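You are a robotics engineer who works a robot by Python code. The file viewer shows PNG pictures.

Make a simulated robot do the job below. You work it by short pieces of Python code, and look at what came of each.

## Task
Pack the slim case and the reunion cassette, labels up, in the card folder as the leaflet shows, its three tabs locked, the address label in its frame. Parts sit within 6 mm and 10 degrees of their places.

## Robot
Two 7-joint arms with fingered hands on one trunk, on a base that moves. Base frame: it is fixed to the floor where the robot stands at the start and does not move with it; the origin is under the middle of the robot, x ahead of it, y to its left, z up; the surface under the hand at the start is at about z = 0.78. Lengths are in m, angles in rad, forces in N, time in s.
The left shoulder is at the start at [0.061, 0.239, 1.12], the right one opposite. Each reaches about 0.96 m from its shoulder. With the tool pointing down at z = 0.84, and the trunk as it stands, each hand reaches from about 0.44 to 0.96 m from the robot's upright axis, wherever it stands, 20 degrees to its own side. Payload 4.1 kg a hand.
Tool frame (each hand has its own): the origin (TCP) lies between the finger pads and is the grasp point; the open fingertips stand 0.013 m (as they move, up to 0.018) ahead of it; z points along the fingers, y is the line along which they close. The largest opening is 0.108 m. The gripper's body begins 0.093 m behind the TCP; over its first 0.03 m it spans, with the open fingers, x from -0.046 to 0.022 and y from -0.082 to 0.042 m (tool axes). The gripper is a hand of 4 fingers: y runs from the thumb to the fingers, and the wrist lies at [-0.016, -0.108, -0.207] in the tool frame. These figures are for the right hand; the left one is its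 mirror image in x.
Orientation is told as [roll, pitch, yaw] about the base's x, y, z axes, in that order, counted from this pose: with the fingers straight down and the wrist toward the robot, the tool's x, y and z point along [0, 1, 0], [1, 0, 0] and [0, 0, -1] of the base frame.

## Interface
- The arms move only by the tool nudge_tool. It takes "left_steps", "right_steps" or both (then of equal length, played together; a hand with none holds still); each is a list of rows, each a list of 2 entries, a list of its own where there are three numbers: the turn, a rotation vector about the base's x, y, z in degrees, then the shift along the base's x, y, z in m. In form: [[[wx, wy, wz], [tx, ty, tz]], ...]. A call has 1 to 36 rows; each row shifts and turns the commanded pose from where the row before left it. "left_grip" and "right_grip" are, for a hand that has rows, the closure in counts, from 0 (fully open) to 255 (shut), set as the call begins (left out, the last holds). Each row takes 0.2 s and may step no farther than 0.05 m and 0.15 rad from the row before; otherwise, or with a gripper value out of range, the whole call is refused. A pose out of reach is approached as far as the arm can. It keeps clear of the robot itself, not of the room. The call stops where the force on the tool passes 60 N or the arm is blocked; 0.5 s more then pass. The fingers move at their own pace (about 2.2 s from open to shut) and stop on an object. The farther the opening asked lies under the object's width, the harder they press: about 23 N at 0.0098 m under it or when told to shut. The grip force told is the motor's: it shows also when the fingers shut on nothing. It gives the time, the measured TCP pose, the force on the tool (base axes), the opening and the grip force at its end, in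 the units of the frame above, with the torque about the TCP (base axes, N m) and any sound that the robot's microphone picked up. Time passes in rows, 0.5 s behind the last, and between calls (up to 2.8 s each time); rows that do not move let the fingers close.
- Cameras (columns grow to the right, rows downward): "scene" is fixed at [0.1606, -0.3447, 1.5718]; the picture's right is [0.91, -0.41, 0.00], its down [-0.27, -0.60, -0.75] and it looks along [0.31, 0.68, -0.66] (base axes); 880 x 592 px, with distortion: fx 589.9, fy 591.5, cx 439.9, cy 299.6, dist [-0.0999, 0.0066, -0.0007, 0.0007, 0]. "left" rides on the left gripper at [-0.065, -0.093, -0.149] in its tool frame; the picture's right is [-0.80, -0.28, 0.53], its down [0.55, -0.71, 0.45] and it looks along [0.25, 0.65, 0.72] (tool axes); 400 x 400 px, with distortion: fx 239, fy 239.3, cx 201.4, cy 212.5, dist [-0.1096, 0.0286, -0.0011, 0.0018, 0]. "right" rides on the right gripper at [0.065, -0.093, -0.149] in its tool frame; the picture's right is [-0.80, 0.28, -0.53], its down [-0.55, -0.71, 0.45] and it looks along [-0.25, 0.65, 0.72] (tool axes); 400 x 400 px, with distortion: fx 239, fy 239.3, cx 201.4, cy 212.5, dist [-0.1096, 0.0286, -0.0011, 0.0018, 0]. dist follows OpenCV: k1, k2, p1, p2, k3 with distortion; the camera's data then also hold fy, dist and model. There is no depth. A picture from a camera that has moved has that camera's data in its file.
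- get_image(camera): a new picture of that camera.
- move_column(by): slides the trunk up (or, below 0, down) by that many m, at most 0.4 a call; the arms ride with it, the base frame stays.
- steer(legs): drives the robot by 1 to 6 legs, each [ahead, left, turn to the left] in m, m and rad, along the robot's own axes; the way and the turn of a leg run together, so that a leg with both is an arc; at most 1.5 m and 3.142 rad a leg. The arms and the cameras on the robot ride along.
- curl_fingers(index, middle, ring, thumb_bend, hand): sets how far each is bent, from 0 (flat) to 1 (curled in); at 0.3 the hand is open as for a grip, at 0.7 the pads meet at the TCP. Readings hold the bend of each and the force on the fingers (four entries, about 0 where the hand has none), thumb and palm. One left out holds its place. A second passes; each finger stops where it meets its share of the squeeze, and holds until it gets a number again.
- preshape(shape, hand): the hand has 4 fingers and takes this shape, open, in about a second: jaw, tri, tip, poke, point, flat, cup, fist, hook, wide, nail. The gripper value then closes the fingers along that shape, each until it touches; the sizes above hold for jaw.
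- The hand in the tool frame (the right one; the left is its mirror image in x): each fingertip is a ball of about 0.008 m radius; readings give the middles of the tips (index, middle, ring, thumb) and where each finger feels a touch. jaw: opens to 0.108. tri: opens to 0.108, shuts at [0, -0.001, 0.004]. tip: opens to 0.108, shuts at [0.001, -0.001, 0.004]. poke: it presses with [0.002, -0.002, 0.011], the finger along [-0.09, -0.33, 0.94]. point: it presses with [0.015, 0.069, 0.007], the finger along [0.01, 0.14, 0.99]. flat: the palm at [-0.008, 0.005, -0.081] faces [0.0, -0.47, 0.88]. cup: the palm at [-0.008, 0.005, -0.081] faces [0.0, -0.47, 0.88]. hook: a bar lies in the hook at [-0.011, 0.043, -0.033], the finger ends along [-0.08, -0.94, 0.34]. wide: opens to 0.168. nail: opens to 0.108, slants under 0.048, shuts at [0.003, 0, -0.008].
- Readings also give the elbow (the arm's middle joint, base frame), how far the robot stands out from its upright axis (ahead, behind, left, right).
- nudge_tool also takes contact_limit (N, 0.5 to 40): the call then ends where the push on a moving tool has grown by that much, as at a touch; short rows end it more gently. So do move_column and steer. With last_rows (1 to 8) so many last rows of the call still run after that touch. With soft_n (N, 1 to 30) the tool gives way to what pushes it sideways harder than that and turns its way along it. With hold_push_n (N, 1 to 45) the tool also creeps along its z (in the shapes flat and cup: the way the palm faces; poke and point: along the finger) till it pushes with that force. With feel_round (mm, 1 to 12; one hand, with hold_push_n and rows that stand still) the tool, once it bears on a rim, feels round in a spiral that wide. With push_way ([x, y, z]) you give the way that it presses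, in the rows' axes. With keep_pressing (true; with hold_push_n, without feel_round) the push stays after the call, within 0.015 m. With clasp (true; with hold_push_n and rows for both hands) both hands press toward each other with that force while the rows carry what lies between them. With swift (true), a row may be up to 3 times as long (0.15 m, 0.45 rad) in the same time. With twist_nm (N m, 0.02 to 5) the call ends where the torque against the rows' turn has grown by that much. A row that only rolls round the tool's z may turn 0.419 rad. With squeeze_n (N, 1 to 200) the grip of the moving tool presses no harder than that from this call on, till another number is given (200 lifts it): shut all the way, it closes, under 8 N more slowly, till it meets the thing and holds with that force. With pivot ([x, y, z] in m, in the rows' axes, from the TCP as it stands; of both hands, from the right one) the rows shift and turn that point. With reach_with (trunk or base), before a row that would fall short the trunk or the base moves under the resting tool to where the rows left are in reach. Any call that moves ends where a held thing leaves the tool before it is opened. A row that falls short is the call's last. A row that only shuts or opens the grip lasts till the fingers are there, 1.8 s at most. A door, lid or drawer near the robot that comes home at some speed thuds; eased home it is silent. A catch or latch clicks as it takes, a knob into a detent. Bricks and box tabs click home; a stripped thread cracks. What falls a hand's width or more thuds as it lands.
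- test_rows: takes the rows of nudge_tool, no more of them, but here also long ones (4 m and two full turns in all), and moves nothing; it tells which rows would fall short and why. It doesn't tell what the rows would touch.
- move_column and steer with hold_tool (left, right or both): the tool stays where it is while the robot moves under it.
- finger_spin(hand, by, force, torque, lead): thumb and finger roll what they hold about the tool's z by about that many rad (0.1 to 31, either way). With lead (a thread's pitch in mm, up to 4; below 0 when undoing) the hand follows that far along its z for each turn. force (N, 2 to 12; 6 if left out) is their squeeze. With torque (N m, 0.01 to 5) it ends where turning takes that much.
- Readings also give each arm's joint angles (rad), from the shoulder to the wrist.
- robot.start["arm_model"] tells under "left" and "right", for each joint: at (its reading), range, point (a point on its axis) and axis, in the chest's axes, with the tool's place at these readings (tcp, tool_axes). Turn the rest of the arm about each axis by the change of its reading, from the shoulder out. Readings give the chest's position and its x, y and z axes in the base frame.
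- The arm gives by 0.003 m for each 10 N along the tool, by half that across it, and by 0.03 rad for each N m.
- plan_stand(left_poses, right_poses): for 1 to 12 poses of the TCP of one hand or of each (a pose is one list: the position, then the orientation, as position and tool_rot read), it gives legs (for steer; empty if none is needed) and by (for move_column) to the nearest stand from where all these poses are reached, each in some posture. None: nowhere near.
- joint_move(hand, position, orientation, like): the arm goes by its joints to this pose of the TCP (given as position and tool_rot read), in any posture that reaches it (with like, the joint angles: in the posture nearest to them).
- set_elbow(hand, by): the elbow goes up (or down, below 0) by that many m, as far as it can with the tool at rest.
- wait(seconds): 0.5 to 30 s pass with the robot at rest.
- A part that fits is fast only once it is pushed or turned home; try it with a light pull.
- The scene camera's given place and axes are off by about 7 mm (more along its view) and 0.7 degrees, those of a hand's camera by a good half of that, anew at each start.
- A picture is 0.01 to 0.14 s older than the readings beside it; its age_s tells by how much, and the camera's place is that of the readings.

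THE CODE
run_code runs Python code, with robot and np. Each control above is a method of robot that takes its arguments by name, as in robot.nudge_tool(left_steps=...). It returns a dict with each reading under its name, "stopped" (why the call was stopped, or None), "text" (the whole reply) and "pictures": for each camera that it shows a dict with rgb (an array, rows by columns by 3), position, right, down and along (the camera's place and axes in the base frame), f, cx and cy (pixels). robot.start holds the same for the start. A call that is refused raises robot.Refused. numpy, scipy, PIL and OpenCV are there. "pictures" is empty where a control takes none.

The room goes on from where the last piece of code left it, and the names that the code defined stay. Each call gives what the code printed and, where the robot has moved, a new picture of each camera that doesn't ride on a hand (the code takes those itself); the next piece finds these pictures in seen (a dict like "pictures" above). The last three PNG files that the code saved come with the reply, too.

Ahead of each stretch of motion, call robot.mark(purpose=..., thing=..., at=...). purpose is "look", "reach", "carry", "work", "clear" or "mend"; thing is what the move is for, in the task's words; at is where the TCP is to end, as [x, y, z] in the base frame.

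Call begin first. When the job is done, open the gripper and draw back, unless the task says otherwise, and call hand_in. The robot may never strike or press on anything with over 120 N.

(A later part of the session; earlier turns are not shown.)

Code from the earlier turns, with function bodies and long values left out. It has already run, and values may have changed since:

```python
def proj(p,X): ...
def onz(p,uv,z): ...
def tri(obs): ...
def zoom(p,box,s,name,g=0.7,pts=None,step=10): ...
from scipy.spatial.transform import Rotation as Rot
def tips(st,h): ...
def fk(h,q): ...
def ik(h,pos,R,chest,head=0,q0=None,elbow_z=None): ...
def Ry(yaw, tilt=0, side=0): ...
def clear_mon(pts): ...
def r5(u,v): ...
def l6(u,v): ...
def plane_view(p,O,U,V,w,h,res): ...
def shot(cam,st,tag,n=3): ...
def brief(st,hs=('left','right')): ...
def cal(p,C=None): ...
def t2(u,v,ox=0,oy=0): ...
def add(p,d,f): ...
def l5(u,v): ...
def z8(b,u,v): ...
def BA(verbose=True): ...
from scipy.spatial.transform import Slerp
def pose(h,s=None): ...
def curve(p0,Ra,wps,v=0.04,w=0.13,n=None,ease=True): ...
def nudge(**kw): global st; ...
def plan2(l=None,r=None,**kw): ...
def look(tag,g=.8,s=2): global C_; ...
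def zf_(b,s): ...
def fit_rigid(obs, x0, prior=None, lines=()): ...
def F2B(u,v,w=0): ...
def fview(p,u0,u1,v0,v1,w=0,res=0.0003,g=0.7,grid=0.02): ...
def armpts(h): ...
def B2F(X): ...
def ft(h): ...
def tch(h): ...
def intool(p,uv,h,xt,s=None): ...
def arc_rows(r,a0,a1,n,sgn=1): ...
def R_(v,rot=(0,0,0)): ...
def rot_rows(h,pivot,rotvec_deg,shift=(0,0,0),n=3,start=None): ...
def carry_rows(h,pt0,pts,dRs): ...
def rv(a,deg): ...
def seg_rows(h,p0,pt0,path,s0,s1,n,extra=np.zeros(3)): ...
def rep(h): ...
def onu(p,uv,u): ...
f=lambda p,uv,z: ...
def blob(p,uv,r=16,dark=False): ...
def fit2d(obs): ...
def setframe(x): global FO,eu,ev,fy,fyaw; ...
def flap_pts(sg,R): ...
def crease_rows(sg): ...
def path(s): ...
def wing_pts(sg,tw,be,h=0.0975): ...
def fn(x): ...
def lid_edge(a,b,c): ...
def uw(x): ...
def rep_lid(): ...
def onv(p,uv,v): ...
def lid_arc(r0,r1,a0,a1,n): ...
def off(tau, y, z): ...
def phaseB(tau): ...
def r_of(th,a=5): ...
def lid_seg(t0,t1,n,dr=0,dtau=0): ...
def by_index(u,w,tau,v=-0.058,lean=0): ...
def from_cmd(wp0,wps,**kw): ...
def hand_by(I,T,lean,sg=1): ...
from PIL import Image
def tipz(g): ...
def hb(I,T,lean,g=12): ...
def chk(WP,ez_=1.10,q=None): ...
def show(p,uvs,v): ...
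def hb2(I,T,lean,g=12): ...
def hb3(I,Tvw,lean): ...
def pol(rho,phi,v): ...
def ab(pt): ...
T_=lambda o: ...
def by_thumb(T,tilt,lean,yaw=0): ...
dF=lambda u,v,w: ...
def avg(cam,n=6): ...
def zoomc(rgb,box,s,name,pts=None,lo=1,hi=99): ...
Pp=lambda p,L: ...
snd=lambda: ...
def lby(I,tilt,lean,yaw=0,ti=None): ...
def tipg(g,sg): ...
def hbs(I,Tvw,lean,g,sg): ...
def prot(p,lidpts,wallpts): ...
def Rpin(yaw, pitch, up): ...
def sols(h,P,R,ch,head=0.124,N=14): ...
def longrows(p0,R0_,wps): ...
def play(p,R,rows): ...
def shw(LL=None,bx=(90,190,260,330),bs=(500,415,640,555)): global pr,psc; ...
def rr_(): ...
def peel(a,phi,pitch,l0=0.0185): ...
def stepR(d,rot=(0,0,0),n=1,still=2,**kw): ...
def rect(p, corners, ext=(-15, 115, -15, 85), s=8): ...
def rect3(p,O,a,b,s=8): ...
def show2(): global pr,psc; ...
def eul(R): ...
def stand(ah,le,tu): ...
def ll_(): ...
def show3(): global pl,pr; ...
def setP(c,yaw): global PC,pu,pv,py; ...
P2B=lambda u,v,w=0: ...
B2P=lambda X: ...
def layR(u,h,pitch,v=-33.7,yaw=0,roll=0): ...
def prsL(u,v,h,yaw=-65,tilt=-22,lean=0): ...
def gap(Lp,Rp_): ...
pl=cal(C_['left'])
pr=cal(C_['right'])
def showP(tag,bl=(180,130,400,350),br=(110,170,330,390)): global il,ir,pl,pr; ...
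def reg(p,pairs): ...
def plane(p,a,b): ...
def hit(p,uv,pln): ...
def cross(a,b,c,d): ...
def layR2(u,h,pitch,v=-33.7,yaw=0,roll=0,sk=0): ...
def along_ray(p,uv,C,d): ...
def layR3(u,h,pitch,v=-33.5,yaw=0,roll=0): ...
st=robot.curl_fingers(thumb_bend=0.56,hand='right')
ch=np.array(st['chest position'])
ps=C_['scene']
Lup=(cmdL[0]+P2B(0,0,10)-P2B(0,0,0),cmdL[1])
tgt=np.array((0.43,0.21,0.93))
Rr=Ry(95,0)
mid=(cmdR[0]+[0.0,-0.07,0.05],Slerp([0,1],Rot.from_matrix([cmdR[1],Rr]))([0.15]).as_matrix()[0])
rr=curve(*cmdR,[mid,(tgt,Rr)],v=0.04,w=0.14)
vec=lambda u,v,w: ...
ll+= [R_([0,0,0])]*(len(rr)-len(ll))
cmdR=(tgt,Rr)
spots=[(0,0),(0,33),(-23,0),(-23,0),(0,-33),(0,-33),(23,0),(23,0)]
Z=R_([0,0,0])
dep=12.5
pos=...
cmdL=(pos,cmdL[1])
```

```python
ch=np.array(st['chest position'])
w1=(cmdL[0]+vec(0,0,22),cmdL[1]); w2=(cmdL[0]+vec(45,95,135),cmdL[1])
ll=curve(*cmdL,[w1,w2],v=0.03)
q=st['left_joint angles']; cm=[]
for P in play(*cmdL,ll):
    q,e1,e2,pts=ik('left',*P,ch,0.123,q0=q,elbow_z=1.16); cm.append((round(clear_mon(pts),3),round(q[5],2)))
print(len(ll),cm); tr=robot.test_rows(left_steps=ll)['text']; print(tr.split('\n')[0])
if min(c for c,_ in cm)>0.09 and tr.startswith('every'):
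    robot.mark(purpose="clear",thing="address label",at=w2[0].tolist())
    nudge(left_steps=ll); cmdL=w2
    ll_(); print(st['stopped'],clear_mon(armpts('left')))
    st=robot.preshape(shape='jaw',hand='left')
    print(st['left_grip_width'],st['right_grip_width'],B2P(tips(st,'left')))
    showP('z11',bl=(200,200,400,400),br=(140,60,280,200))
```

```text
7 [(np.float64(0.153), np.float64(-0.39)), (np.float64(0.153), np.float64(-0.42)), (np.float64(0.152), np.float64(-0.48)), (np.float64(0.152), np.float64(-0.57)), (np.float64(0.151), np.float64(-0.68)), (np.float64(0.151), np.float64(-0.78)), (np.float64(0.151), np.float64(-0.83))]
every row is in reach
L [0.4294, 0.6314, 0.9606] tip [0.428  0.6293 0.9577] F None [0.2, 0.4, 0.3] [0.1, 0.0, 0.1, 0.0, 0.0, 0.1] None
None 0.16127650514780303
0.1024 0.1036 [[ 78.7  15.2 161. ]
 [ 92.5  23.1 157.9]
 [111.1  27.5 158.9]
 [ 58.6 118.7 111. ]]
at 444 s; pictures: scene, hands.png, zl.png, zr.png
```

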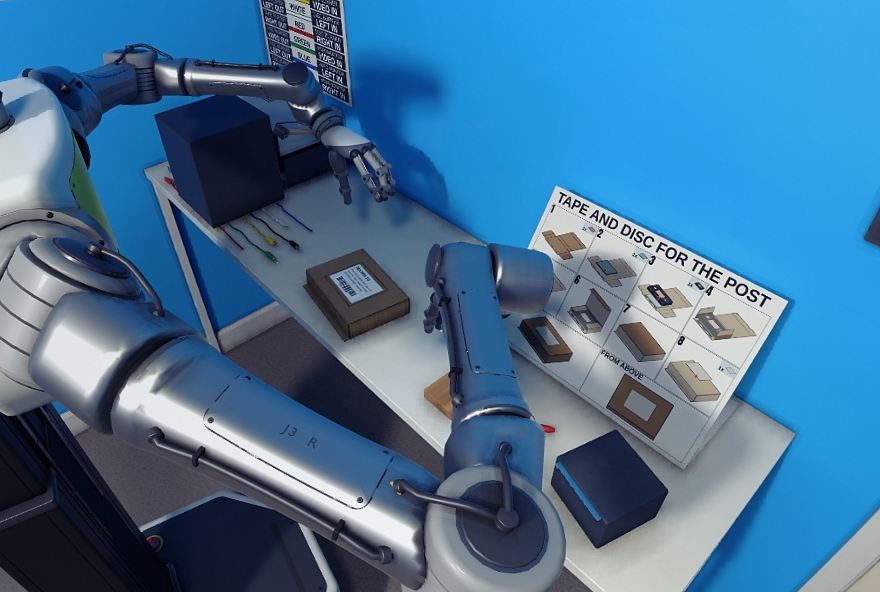

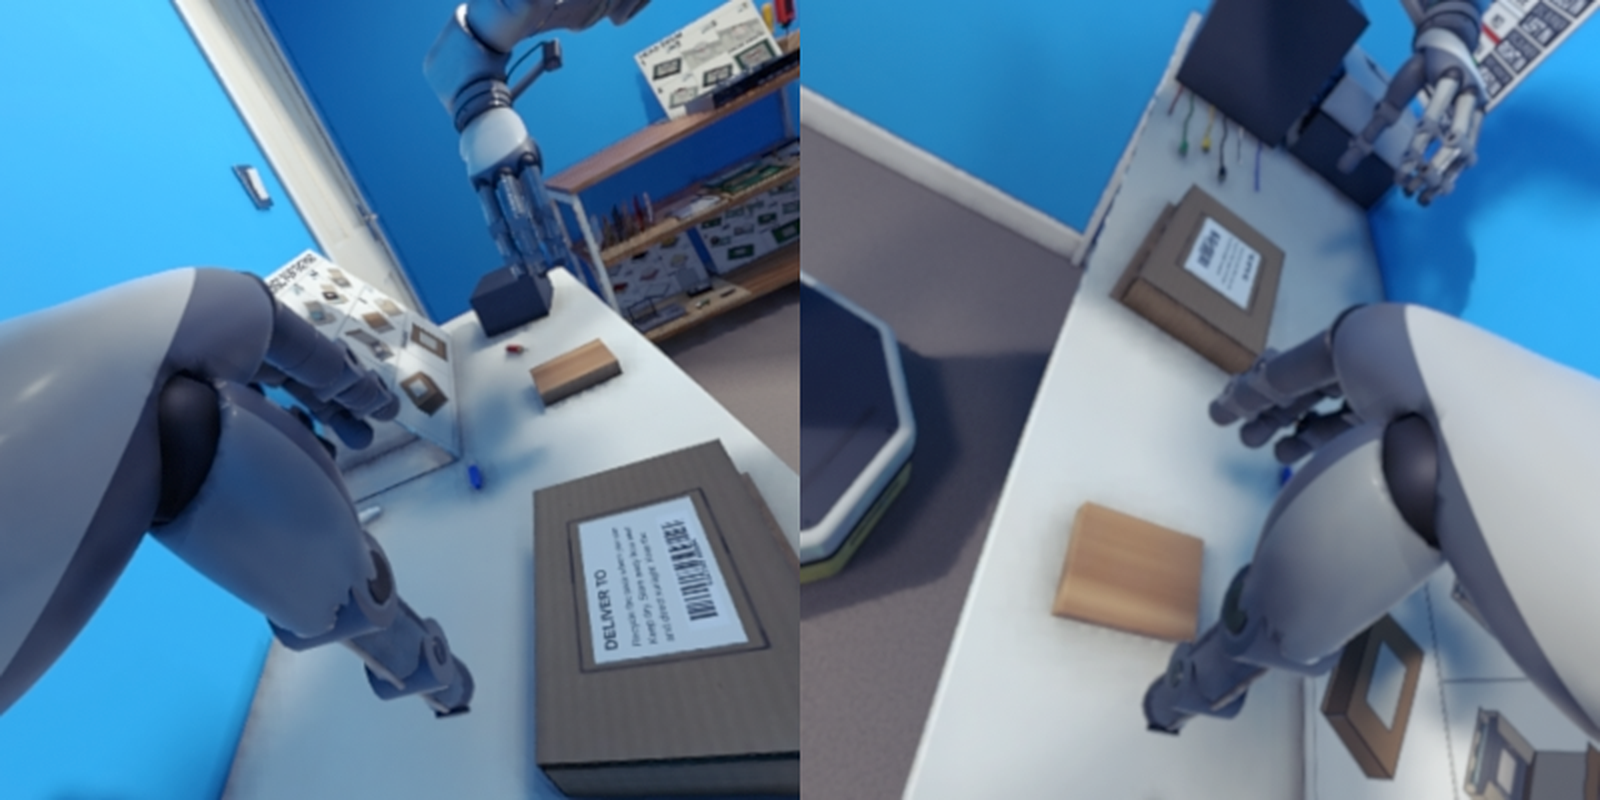

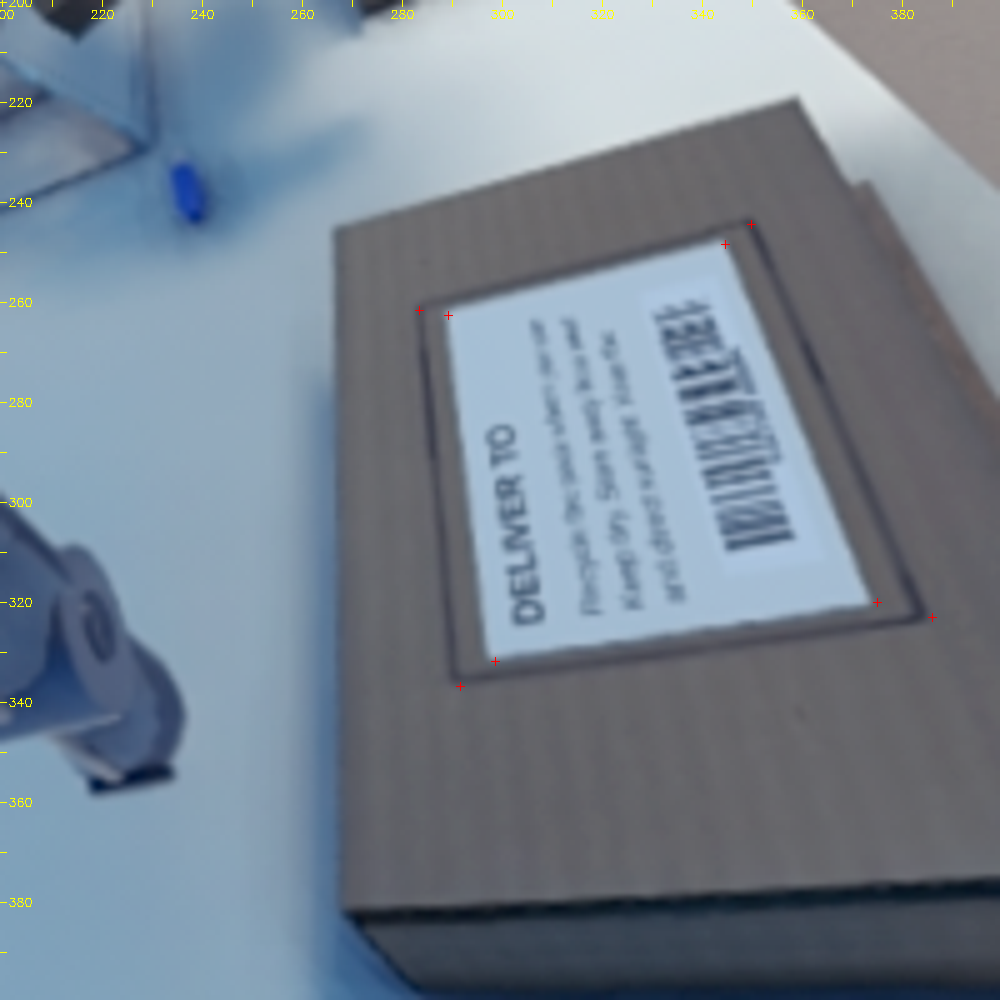

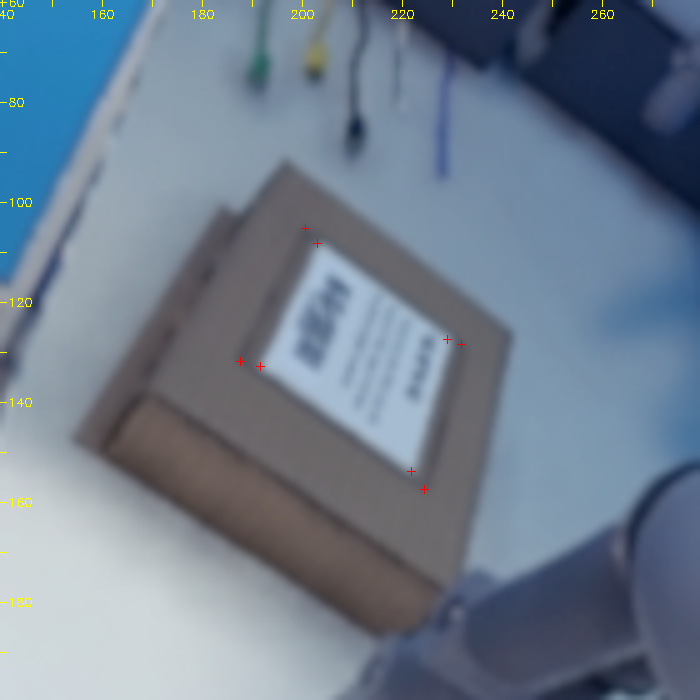

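```python
Fm=B2P(onz(pl,[(290.2,335.6),(283.3,261.3),(349.5,244),(384.3,322.8)],.8195)); Lb=B2P(onz(pl,[(297,331.5),(288.8,262),(344.8,247),(373.8,320)],.8200))
ang=lambda Q:np.degrees(np.arctan2(*((Q[0]+Q[1]-Q[2]-Q[3])[[1,0]])))
print('frame',Fm.mean(0),ang(Fm),'label',Lb.mean(0),ang(Lb),'offset',(Lb.mean(0)-Fm.mean(0)).round(1))
for nm,a,b in [('lid FL',(268,382),(242.3,126)),('lid NR',(359,219),(168.5,138.3))]:
    X,e=tri([(pl,a),(pr,b)]); print(nm,B2P(X),e)
s0=robot.start['pictures']['scene']['rgb']; s1=avg('scene',4).astype(np.uint8)
A=zoom(s0,(200,170,720,560),1.5,None,g=0.8,step=50); B=zoom(s1,(200,170,720,560),1.5,None,g=0.8,step=50)
Image.fromarray(np.hstack([A,B])).save('cmp.png')
zoom(s1,(290,235,425,350),8,'pk.png',g=0.55)
```

```text
frame [ 0.725 -0.85   0.   ] -0.3352552698514305 label [ 0.45  -0.675  0.5  ] 0.2816483329322102 offset [-0.3  0.2  0.5]
lid FL [[68.5 96.1 -0.8]] [array([0.1, 0. ]), array([0., 0.])]
lid NR [[-67.3 -99.4  -1.9]] [array([-0.3,  0.1]), array([-0.2, -0.1])]
at 444 s; pictures: cmp.png, pk.png
```

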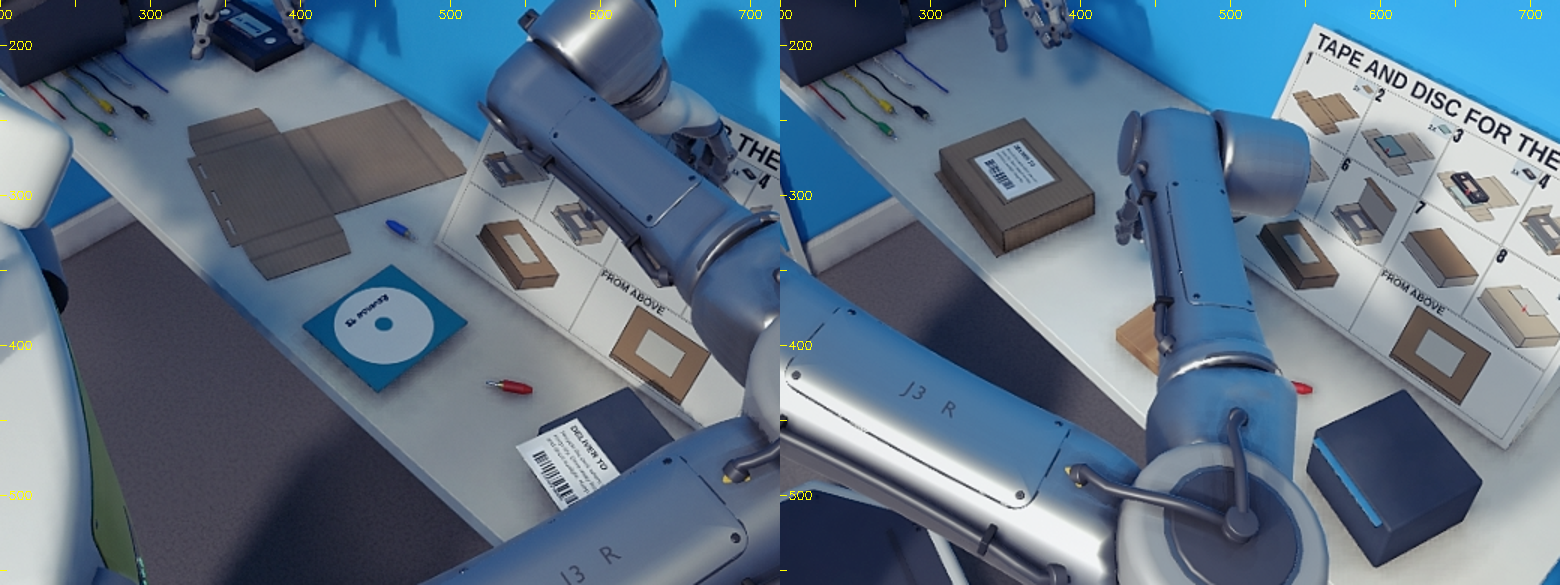

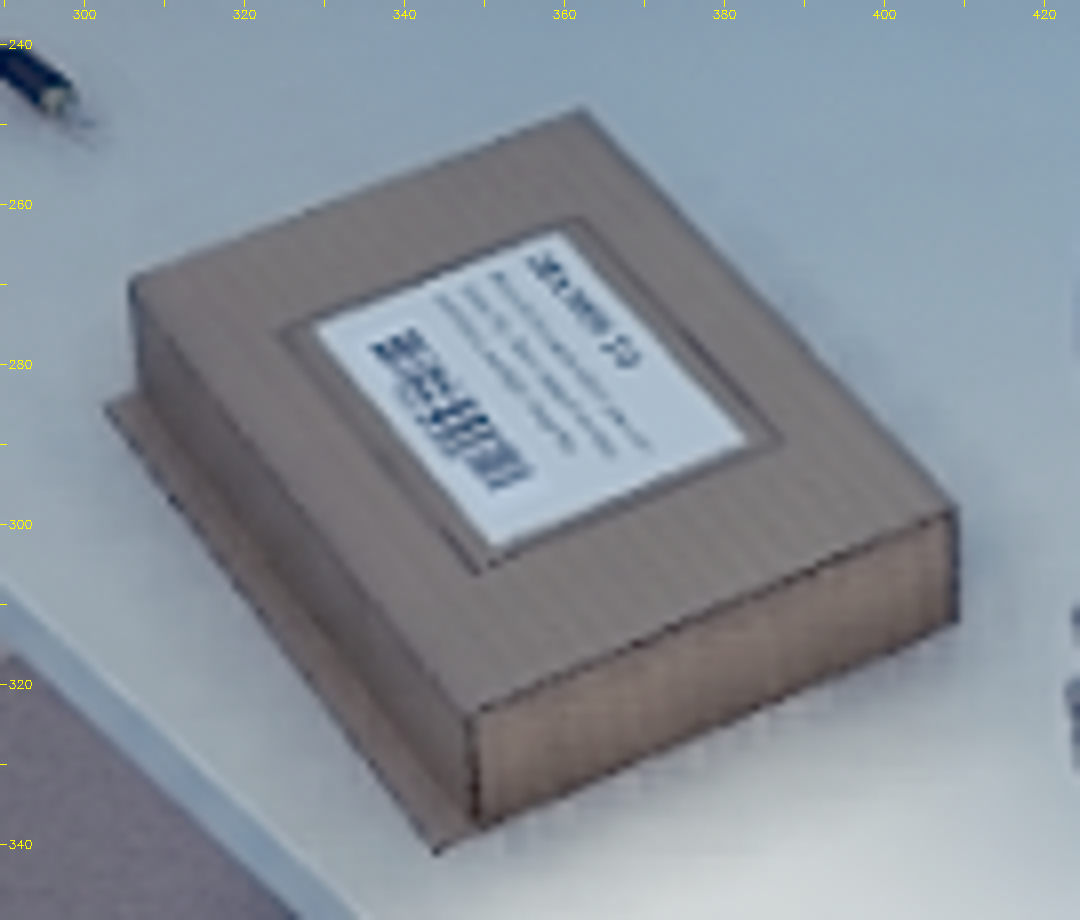

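```python
zoom(s0,(310,230,450,365),8,'s0.png',g=0.6)
pc=cal(C_['scene'])
a=onz(pc,[(325,273.5),(353,333.5)],0.7835); b=onz(pc,[(302.3,285.5),(344,341)],0.7835)
def ctr(Q):
    d=Q[0]-Q[1]; L=np.linalg.norm(d); d/=L; n=np.array([d[1],-d[0],0]); return Q.mean(0)+n*0.08,np.degrees(np.arctan2(n[1],n[0])),L
print(ctr(a),ctr(b),np.linalg.norm(ctr(a)[0]-ctr(b)[0]))
print('lip corners from table edge',b[:,:2]@np.array([0.944,0.33])-0.415)
```

```text
(array([0.41515199, 0.55156794, 0.7835    ]), np.float64(-0.2277623448559303), np.float64(0.1991398666711354)) (array([0.3757074 , 0.54937003, 0.7835    ]), np.float64(9.527512393239993), np.float64(0.19490929993224063)) 0.039505771816458035
lip corners from table edge [0.05860079 0.0256229 ]
at 444 s; pictures: s0.png
```

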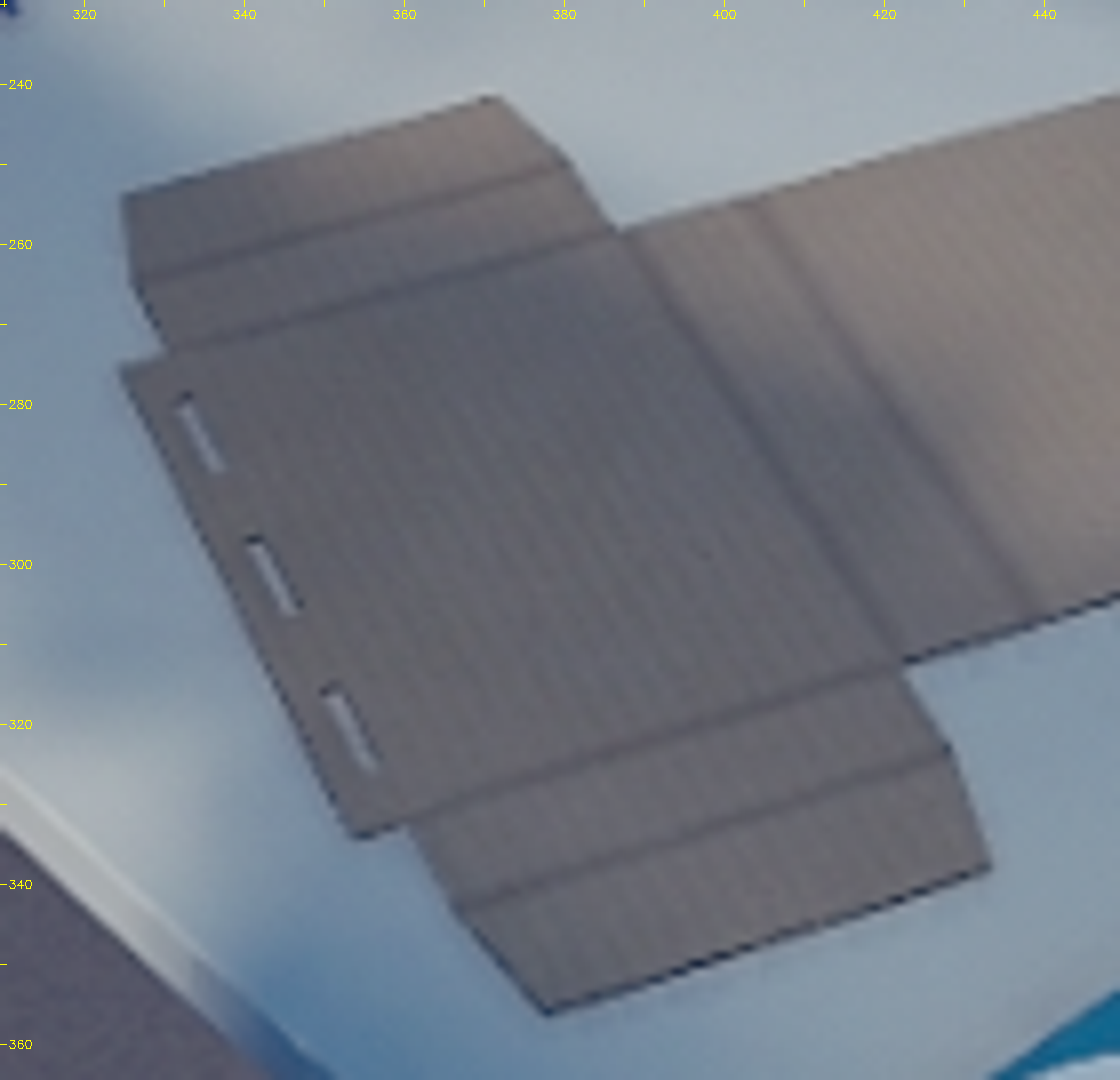

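Request:
hand_in()

```text
Handed in.
```

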